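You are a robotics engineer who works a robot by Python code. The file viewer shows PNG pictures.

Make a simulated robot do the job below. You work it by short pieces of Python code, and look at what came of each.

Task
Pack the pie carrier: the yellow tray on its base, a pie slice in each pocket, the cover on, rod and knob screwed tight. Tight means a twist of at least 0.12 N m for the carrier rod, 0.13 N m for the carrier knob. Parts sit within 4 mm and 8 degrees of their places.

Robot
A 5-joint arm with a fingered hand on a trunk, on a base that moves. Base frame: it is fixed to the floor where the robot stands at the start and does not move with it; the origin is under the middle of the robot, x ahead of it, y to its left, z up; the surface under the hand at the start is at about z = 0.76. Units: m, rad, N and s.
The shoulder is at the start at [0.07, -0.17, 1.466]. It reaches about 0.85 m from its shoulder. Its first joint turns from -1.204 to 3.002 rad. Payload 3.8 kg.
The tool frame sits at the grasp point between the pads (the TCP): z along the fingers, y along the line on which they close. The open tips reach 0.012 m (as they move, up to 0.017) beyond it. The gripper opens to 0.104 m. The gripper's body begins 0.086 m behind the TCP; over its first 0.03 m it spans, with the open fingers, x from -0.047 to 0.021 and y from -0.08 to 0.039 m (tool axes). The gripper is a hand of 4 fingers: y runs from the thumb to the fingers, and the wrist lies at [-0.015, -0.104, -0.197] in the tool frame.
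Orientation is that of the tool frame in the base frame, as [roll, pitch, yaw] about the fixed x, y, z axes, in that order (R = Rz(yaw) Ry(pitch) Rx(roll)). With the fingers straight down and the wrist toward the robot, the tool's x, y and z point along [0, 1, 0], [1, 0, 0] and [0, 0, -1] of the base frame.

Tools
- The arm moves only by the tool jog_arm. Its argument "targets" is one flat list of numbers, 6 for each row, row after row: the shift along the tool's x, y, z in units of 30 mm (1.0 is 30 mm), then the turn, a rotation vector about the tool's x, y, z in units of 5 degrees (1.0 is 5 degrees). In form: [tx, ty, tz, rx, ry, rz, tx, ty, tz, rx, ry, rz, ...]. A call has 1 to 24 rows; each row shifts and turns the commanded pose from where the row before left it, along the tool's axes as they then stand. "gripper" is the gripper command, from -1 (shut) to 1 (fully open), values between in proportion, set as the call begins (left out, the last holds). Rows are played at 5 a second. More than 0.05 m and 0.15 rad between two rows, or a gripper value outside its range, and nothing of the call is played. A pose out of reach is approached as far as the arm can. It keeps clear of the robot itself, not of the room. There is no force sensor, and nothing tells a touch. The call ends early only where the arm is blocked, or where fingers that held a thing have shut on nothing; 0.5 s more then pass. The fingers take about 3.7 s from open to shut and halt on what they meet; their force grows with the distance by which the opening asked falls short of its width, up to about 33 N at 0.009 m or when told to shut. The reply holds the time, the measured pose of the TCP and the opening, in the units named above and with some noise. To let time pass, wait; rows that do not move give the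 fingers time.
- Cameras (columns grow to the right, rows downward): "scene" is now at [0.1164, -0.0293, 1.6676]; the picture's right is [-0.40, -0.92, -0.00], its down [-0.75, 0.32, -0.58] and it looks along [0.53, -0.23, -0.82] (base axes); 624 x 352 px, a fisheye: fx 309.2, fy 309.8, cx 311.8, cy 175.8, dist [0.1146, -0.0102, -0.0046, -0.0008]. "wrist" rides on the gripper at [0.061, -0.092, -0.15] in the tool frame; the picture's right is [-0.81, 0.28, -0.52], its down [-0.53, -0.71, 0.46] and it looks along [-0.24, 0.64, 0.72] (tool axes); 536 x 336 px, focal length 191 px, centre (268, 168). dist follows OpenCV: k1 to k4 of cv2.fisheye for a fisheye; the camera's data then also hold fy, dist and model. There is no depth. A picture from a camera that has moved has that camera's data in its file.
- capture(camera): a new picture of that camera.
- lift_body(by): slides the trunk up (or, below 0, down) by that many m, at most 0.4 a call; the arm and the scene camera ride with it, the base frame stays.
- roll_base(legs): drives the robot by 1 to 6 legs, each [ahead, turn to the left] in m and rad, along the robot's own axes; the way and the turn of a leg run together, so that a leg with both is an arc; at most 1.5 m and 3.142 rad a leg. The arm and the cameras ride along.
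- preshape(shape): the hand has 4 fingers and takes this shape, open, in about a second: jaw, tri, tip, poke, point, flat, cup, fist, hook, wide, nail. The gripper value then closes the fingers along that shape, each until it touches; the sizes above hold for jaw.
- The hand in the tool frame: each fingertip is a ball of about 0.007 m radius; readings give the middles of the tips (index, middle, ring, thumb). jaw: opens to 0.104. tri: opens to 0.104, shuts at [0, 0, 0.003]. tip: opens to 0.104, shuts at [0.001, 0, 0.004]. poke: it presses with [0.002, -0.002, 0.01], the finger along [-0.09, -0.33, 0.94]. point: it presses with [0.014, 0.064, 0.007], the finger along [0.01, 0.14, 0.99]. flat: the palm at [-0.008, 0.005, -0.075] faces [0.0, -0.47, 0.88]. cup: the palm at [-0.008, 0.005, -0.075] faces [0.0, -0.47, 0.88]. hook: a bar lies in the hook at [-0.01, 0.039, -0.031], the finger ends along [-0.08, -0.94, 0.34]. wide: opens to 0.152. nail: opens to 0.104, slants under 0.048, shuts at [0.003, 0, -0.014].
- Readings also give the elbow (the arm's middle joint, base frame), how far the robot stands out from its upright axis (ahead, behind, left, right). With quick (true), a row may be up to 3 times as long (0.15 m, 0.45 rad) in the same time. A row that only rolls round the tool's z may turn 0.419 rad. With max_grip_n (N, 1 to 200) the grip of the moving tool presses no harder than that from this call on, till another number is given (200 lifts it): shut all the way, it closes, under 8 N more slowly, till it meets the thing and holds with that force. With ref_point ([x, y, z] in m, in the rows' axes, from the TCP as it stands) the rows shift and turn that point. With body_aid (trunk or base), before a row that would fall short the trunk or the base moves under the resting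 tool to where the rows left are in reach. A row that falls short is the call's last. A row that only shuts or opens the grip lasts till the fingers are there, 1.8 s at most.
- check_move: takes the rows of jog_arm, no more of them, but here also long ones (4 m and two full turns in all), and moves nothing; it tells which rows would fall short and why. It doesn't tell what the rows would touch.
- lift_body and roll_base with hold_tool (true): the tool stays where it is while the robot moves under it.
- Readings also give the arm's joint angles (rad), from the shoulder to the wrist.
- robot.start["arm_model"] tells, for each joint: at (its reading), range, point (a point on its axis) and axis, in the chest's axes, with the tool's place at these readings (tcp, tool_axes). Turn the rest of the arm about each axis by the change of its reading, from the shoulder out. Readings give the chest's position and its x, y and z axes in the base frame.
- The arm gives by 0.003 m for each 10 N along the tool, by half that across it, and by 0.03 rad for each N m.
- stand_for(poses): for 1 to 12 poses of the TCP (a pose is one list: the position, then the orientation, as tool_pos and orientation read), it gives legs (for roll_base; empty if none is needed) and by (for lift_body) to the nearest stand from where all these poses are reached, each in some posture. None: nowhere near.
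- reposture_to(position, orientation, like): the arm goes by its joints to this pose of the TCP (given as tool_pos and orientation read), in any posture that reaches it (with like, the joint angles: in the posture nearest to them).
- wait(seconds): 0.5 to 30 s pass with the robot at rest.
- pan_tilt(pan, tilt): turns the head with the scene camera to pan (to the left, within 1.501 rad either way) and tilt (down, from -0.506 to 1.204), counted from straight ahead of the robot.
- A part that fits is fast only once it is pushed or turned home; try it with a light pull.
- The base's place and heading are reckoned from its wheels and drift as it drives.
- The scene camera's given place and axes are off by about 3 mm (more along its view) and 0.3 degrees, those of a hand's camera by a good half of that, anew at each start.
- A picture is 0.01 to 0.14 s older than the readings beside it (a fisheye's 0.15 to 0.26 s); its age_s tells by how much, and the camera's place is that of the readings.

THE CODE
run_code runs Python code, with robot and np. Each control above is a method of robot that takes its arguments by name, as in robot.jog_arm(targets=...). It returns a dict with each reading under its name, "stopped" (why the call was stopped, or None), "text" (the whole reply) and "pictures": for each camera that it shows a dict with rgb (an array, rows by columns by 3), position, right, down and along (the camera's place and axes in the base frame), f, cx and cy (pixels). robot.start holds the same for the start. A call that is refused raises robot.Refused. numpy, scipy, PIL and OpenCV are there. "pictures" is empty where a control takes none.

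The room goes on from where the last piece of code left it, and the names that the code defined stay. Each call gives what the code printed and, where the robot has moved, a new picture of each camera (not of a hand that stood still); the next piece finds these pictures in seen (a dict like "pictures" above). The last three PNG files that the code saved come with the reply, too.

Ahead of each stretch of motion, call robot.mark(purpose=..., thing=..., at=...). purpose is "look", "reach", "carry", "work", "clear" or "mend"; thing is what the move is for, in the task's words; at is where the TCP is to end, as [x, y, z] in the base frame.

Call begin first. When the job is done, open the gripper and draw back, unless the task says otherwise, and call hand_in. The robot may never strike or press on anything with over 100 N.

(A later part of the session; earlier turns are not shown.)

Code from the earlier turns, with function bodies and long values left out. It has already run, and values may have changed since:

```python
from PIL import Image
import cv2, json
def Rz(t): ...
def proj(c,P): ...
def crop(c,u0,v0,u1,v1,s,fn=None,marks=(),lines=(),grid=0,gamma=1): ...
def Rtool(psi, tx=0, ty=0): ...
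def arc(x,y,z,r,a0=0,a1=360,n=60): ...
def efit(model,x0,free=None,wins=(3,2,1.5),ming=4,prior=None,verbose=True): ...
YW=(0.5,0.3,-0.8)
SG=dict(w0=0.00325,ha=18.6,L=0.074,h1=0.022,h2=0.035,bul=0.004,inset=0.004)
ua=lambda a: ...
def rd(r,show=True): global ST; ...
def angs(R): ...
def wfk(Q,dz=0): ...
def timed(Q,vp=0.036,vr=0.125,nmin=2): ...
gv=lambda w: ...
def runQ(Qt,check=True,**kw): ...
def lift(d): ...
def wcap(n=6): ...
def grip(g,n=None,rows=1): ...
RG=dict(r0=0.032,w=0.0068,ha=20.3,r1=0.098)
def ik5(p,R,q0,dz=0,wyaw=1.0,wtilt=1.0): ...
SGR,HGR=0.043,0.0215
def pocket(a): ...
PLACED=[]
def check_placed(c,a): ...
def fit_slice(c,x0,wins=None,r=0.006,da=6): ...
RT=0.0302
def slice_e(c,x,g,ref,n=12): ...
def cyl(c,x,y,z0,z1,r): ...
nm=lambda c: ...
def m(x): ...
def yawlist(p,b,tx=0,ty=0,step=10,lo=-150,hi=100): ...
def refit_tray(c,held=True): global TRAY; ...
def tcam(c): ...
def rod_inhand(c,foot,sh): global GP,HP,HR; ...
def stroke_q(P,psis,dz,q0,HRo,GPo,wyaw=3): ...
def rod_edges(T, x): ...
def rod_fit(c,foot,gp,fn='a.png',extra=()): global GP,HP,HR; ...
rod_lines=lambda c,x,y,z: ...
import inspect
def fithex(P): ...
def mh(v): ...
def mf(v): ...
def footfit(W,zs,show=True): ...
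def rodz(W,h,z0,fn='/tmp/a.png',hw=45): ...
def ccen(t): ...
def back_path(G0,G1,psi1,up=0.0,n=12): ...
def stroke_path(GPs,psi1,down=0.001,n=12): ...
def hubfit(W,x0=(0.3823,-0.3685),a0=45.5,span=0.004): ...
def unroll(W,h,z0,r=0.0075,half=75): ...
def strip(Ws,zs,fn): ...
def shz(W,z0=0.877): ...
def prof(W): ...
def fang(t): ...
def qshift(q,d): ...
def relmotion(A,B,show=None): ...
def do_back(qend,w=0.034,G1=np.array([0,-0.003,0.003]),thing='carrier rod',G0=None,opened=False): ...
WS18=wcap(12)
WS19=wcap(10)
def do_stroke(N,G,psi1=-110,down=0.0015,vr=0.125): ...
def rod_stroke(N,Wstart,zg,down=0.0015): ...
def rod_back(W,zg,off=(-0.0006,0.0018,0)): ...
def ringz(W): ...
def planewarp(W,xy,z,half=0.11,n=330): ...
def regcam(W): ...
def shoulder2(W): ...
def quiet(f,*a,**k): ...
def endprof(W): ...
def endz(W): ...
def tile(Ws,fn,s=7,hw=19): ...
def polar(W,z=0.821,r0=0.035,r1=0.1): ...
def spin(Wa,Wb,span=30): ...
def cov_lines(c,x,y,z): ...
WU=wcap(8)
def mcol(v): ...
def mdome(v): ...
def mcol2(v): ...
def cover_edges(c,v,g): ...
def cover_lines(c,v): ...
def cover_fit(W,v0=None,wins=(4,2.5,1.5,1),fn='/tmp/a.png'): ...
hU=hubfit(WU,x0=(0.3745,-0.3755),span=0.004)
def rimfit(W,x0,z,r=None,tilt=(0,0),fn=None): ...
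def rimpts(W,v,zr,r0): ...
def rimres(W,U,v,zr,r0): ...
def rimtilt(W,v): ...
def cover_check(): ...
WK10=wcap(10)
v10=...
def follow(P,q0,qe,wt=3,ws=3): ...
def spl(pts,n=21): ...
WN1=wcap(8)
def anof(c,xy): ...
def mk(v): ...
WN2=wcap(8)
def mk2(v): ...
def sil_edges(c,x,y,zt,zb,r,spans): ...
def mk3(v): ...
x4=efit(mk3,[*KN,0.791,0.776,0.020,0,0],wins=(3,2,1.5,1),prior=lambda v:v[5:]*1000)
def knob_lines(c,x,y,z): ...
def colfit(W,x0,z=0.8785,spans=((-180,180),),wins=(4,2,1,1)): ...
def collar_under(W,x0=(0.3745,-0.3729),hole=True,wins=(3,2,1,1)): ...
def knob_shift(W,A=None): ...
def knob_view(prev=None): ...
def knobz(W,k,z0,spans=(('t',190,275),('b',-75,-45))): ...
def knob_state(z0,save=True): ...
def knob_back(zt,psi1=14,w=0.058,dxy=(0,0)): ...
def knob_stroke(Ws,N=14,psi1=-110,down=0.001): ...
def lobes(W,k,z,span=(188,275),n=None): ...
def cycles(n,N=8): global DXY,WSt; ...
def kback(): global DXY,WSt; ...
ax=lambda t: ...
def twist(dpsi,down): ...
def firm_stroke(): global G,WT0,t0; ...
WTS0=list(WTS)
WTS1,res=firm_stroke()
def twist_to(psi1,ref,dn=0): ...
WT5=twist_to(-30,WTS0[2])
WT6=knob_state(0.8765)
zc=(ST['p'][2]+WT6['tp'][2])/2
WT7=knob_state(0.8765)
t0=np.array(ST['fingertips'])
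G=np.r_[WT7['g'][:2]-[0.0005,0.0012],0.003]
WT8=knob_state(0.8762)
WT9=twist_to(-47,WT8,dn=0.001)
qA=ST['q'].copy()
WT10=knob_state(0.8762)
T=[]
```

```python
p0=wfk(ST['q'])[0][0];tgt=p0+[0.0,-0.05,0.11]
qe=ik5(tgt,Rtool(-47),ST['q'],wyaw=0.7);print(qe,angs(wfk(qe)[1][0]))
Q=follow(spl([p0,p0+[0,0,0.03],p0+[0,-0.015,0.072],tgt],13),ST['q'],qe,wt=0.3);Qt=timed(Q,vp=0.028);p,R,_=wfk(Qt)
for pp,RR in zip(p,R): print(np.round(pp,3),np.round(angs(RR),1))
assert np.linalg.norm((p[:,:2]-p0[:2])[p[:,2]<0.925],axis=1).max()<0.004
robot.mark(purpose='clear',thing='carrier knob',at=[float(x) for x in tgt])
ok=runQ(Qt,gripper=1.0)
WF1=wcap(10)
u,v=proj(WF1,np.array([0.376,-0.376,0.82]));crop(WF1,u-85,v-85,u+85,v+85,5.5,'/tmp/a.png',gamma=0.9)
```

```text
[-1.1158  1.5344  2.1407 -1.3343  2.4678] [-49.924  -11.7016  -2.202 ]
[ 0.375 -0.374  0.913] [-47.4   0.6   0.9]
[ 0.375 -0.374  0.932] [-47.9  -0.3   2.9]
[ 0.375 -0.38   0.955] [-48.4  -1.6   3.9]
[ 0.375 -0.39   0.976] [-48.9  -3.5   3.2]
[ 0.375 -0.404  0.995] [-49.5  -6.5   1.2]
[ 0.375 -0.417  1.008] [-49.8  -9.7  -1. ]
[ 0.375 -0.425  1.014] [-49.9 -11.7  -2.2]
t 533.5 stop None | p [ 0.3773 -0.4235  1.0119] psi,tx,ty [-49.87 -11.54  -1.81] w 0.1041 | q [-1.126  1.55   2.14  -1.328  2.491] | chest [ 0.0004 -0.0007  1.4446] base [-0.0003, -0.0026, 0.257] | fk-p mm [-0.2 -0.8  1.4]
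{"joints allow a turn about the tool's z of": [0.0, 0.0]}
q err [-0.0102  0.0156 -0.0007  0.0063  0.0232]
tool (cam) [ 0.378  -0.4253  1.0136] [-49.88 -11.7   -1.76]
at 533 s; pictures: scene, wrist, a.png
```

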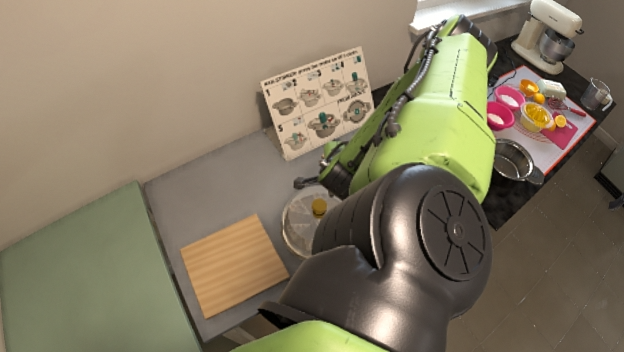

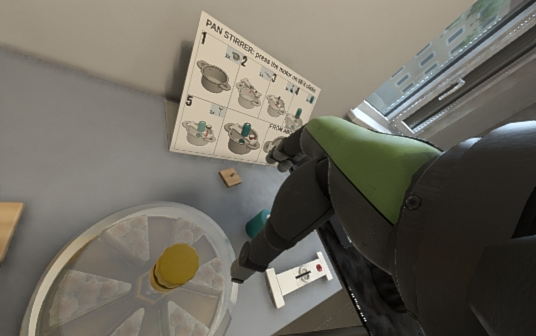

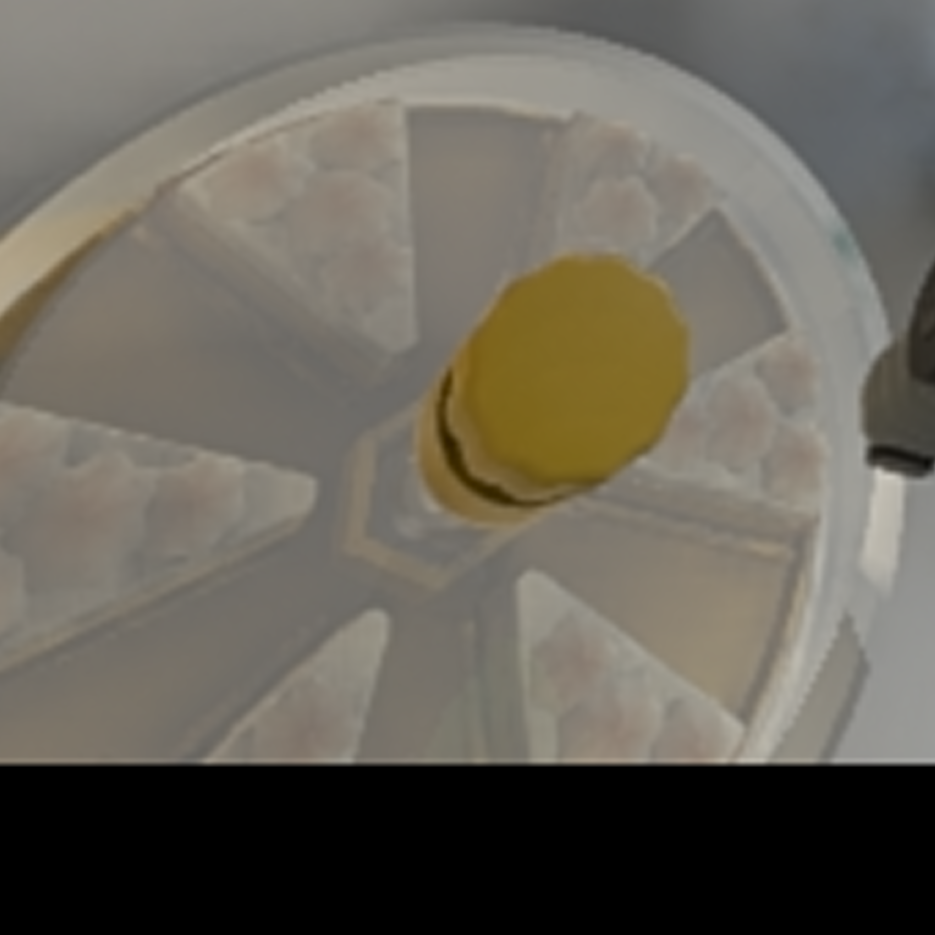

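```python
hF=hubfit(WF1,x0=(0.3765,-0.3757),a0=38,span=0.004)
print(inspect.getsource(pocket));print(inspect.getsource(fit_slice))
TRAY=np.array([hF[0],hF[1],0.776,45.6-2.25-0.5-4.75-0.5]);c=nm(WF1)
for a in PLACED:
    try: check_placed(c,a-8)
    except Exception as e: print(a,e)
# top-down comparison with the picture taken before the cover went on, turned by the carrier's own turn
def topdown(W,xy,rot,half=0.115,n=560):
    g=np.linspace(-half,half,n);X,Y=np.meshgrid(g,-g);P=np.stack([X,Y,0*X],-1)@Rz(np.radians(rot)).T+[xy[0],xy[1],0.8135]
    uv=proj(W,P.reshape(-1,3)).reshape(n,n,2).astype(np.float32);o=cv2.remap(W['rgb'].astype(np.float32),uv[...,0],uv[...,1],cv2.INTER_CUBIC);o=np.clip(o,0,255).astype(np.uint8).copy()
    for r in (0.035,0.1): cv2.circle(o,(n//2,n//2),int(r/half*n/2),(255,0,0),1)
    for k in range(6):
        e=ua(15.6+60*k)*n/2;cv2.line(o,(n//2,n//2),(int(n/2+e[0]),int(n/2-e[1])),(0,0,255),1)
    return o
Image.fromarray(np.hstack([topdown(WS19,(0.3832,-0.3673),0),topdown(WF1,hF[:2],-8)])).save('/tmp/a.png')
```

```text
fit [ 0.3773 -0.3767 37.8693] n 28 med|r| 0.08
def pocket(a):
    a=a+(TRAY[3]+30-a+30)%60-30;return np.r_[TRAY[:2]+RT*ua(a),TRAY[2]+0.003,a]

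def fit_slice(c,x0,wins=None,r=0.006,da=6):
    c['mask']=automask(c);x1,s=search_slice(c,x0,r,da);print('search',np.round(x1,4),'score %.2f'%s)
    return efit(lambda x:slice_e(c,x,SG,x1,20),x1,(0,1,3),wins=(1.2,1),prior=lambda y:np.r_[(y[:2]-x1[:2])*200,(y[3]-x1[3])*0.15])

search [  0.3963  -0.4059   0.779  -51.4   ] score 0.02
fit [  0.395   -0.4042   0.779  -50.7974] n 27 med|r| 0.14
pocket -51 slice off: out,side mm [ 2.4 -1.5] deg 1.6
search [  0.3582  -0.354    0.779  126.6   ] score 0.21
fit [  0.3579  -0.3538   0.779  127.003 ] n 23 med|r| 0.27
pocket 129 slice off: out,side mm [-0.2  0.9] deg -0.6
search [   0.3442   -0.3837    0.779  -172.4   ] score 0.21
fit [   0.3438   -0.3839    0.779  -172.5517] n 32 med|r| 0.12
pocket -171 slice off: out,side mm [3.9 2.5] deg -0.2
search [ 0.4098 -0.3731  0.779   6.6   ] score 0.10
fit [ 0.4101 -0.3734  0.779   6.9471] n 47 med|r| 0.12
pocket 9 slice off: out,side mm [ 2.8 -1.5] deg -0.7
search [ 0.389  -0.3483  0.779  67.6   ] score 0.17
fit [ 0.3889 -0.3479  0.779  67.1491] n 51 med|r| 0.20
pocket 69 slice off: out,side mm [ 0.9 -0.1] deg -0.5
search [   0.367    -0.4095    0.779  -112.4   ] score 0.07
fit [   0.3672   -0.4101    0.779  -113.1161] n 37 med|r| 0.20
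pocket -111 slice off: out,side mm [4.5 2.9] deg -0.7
at 533 s; pictures: a.png
```

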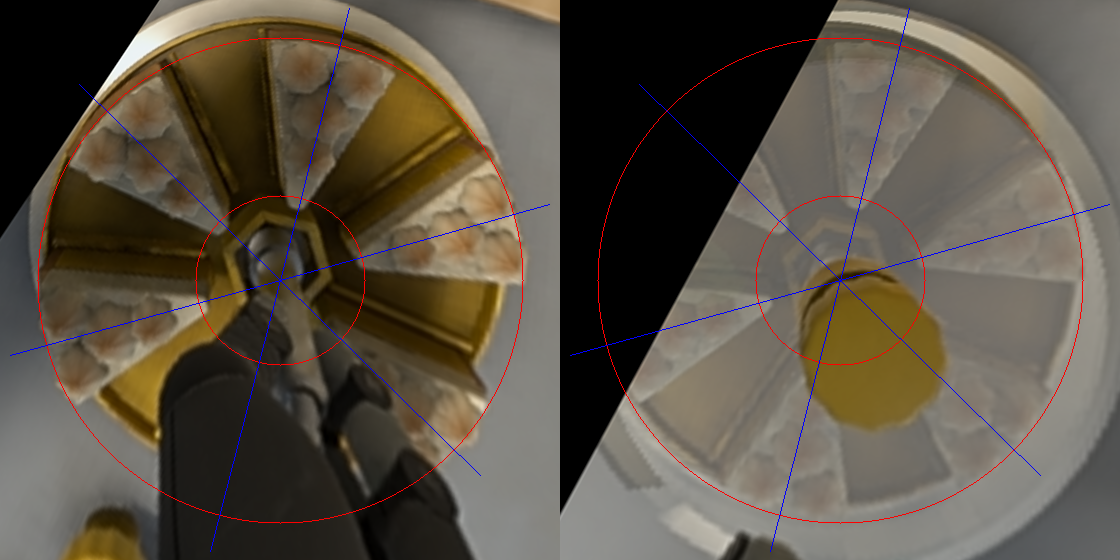

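```python
def slices_in(W,xy,ang):
    global TRAY
    TRAY=np.array([xy[0],xy[1],0.776,ang]);c=nm(W);out=[];tips=[]
    for a in PLACED:
        P=pocket(a+ang-45.6)
        try: x=quiet(fit_slice,c,P,r=0.004,da=3)
        except Exception as e: out.append([np.nan]*3);continue
        dm=Rz(np.radians(P[3])).T@(np.r_[x[:2]+SGR*ua(x[3]),0]-np.r_[P[:2]+SGR*ua(P[3]),0]);out.append([*(dm[:2]*1e3),x[3]-P[3]])
    return np.round(out,1).tolist()
print(PLACED,RT,SGR,SG,RG)
print('open, psi 14 ',slices_in(WS18,WS18['h'][:2],45.6))
print('open, psi -48',slices_in(WS19,(0.3832,-0.3673),45.6))
print('open, psi-110',slices_in(WU,hU[:2],43.3))
print('cover on -68 ',slices_in(WK10,v10[:2],43.3))
print('final -31    ',slices_in(WT7,(WT7['k']+WT7['h'][:2])/2,38))
print('final -47    ',slices_in(WT10,(WT10['k']+WT10['h'][:2])/2,37.6))
c=nm(WF1);kf=efit(lambda v:[(c,arc(v[0],v[1],0.9085,0.0201,anof(c,np.array(v))+100,anof(c,np.array(v))+260,40),YW),(c,arc(v[0],v[1],0.8597,0.0199,anof(c,np.array(v))-70,anof(c,np.array(v))+70,40),YW)],[0.377,-0.378],wins=(4,2,1))
print('last picture ',slices_in(WF1,kf,37.6))
```

```text
[-43, 137, -163, 17, 77, -103] 0.0302 0.043 {'w0': 0.0028, 'ha': 20.4, 'L': 0.072, 'h1': 0.0229, 'h2': 0.0337, 'bul': 0.0037, 'inset': 0.0048} {'r0': 0.032, 'w': 0.0068, 'ha': 20.3, 'r1': 0.098}
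open, psi 14  [[3.5, -0.9, 0.0], [1.6, 0.0, -1.0], [2.7, 2.2, -0.4], [1.4, -1.5, -0.9], [-2.4, 1.4, 0.0], [-1.7, 2.8, -0.6]]
open, psi -48 [[-2.9, -4.2, 1.4], [1.8, 1.9, -3.0], [-1.2, 2.3, 0.2], [2.1, -2.3, -0.8], [0.8, 0.6, 0.3], [nan, nan, nan]]
open, psi-110 [[1.5, -2.3, 0.0], [-0.1, 0.7, -1.3], [4.2, 1.8, -1.5], [2.6, -3.3, -1.6], [0.5, 1.3, -0.3], [1.3, 0.2, -0.6]]
cover on -68  [[-5.2, 0.4, 0.3], [1.1, 0.6, -1.7], [-5.1, 2.8, -1.0], [2.7, -2.8, -1.5], [-0.6, 0.5, -0.0], [5.6, 0.6, 2.7]]
final -31     [[4.1, -3.9, 2.6], [0.2, 0.1, -1.1], [-0.1, 0.5, -0.3], [-4.7, 1.2, -1.3], [0.4, -1.8, -3.3], [4.1, 4.0, 0.6]]
final -47     [[2.5, 0.1, -0.1], [1.4, 1.3, -0.2], [0.1, 1.1, 0.6], [3.3, -1.1, -0.5], [1.5, -0.2, -0.3], [3.3, -7.3, 1.6]]
fit [ 0.3765 -0.377 ] n 80 med|r| 0.21
last picture  [[2.5, -0.5, 0.9], [-0.5, -0.1, -1.0], [3.1, 2.4, -0.2], [3.6, -1.4, -0.7], [1.4, -0.7, -0.5], [4.0, 3.4, -0.6]]
at 533 s; pictures: none, as the robot has not moved
```

```python
def sl_outline(P,h):
    g=SG;t=np.tan(np.radians(g['ha']));L=g['L']-g['bul']
    X=np.array([[0,g['w0'],h],[L,g['w0']+L*t,h],[g['L'],0,h],[L,-g['w0']-L*t,h],[0,-g['w0'],h],[0,g['w0'],h]]);return X@Rz(np.radians(P[3])).T+P[:3]
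def ov(W,xy,ang,box,s,fn):
    global TRAY
    TRAY=np.array([xy[0],xy[1],0.776,ang]);L=[]
    for a in PLACED:
        P=pocket(a+ang-45.6)
        for e in slice_e(nm(W),P,SG,P,8): L+=[e[1][0]]+[e[1][0][:1].repeat(2,0)]*4
    crop(W,*box,s,fn,lines=L,gamma=0.8)
ov(WS18,WS18['h'][:2],45.6,(120,140,315,336),5.2,'/tmp/a.png')
hN=hubfit(WN1,x0=(0.3745,-0.373),a0=43,span=0.004)
ov(WN1,hN[:2],43.3,(0,20,235,225),4.6,'/tmp/b.png')
ov(WF1,kf,37.6,(40,195,240,336),5.5,'/tmp/c.png')
```

```text
fit [ 0.3758 -0.3711 43.1348] n 80 med|r| 0.20
at 533 s; pictures: a.png, b.png, c.png
```

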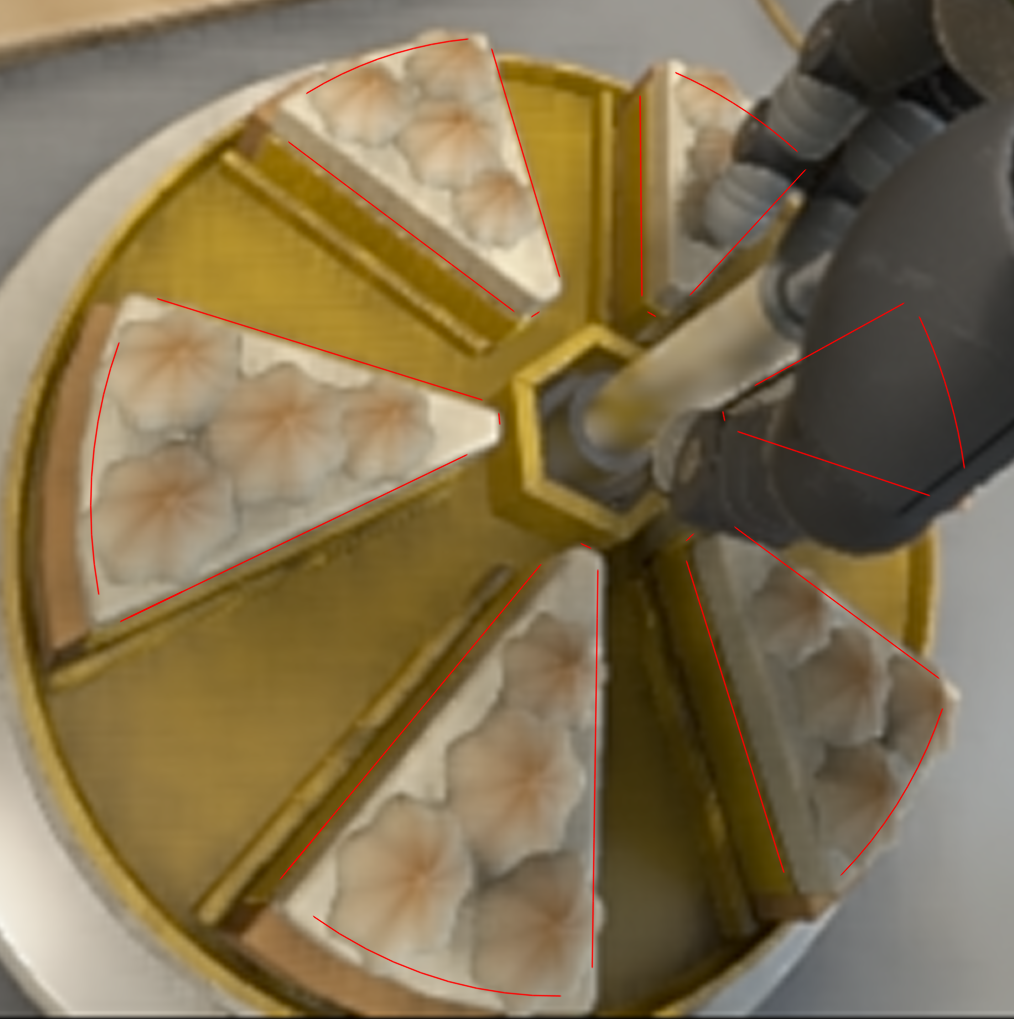

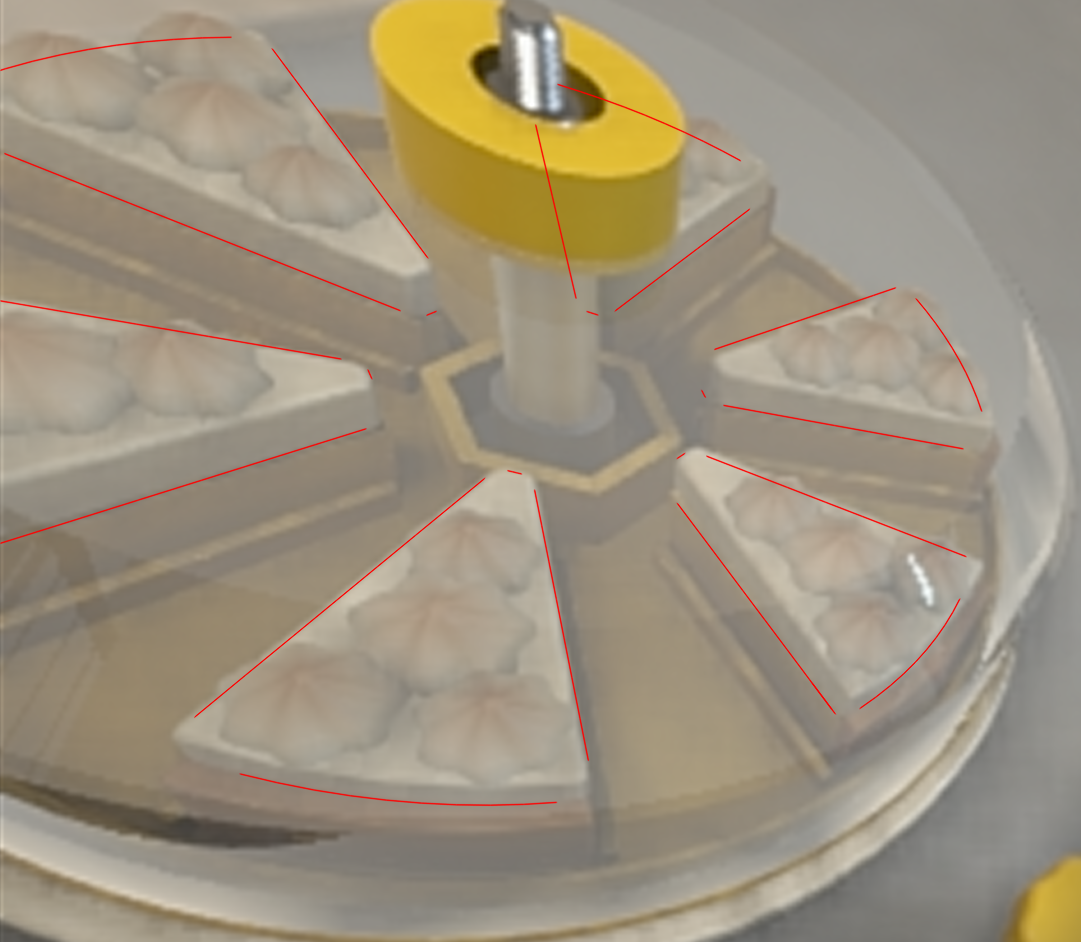

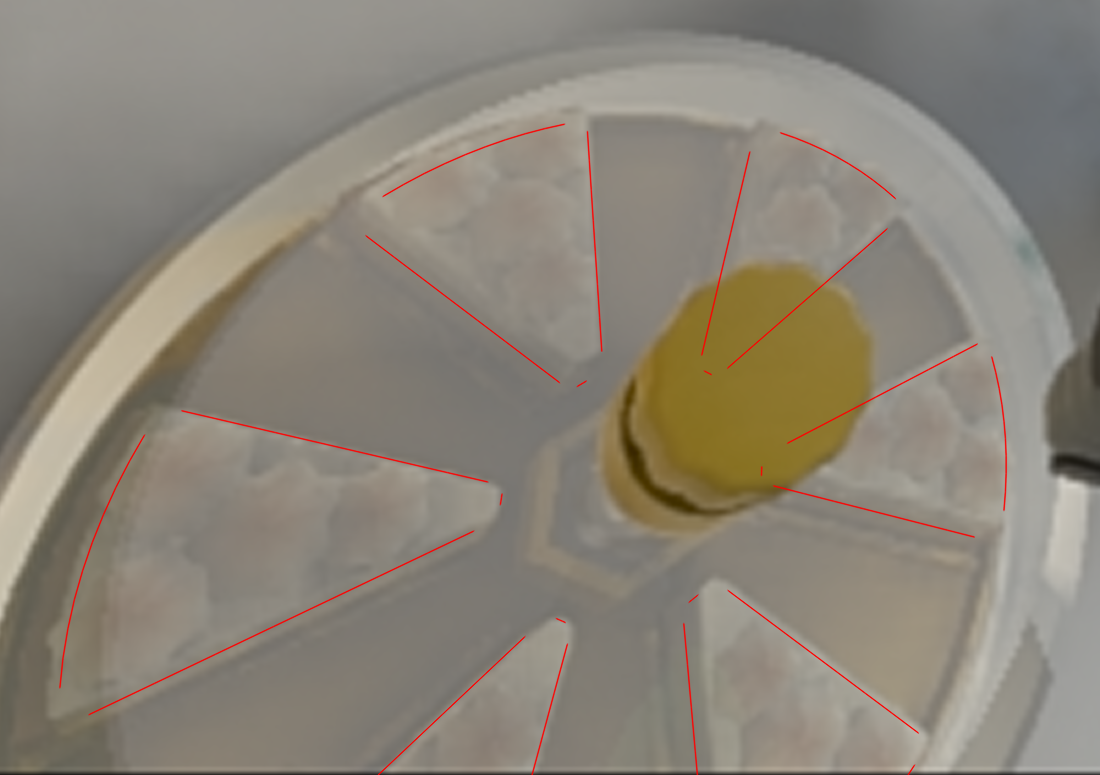

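Request:
hand_in()

```text
Handed in.
```

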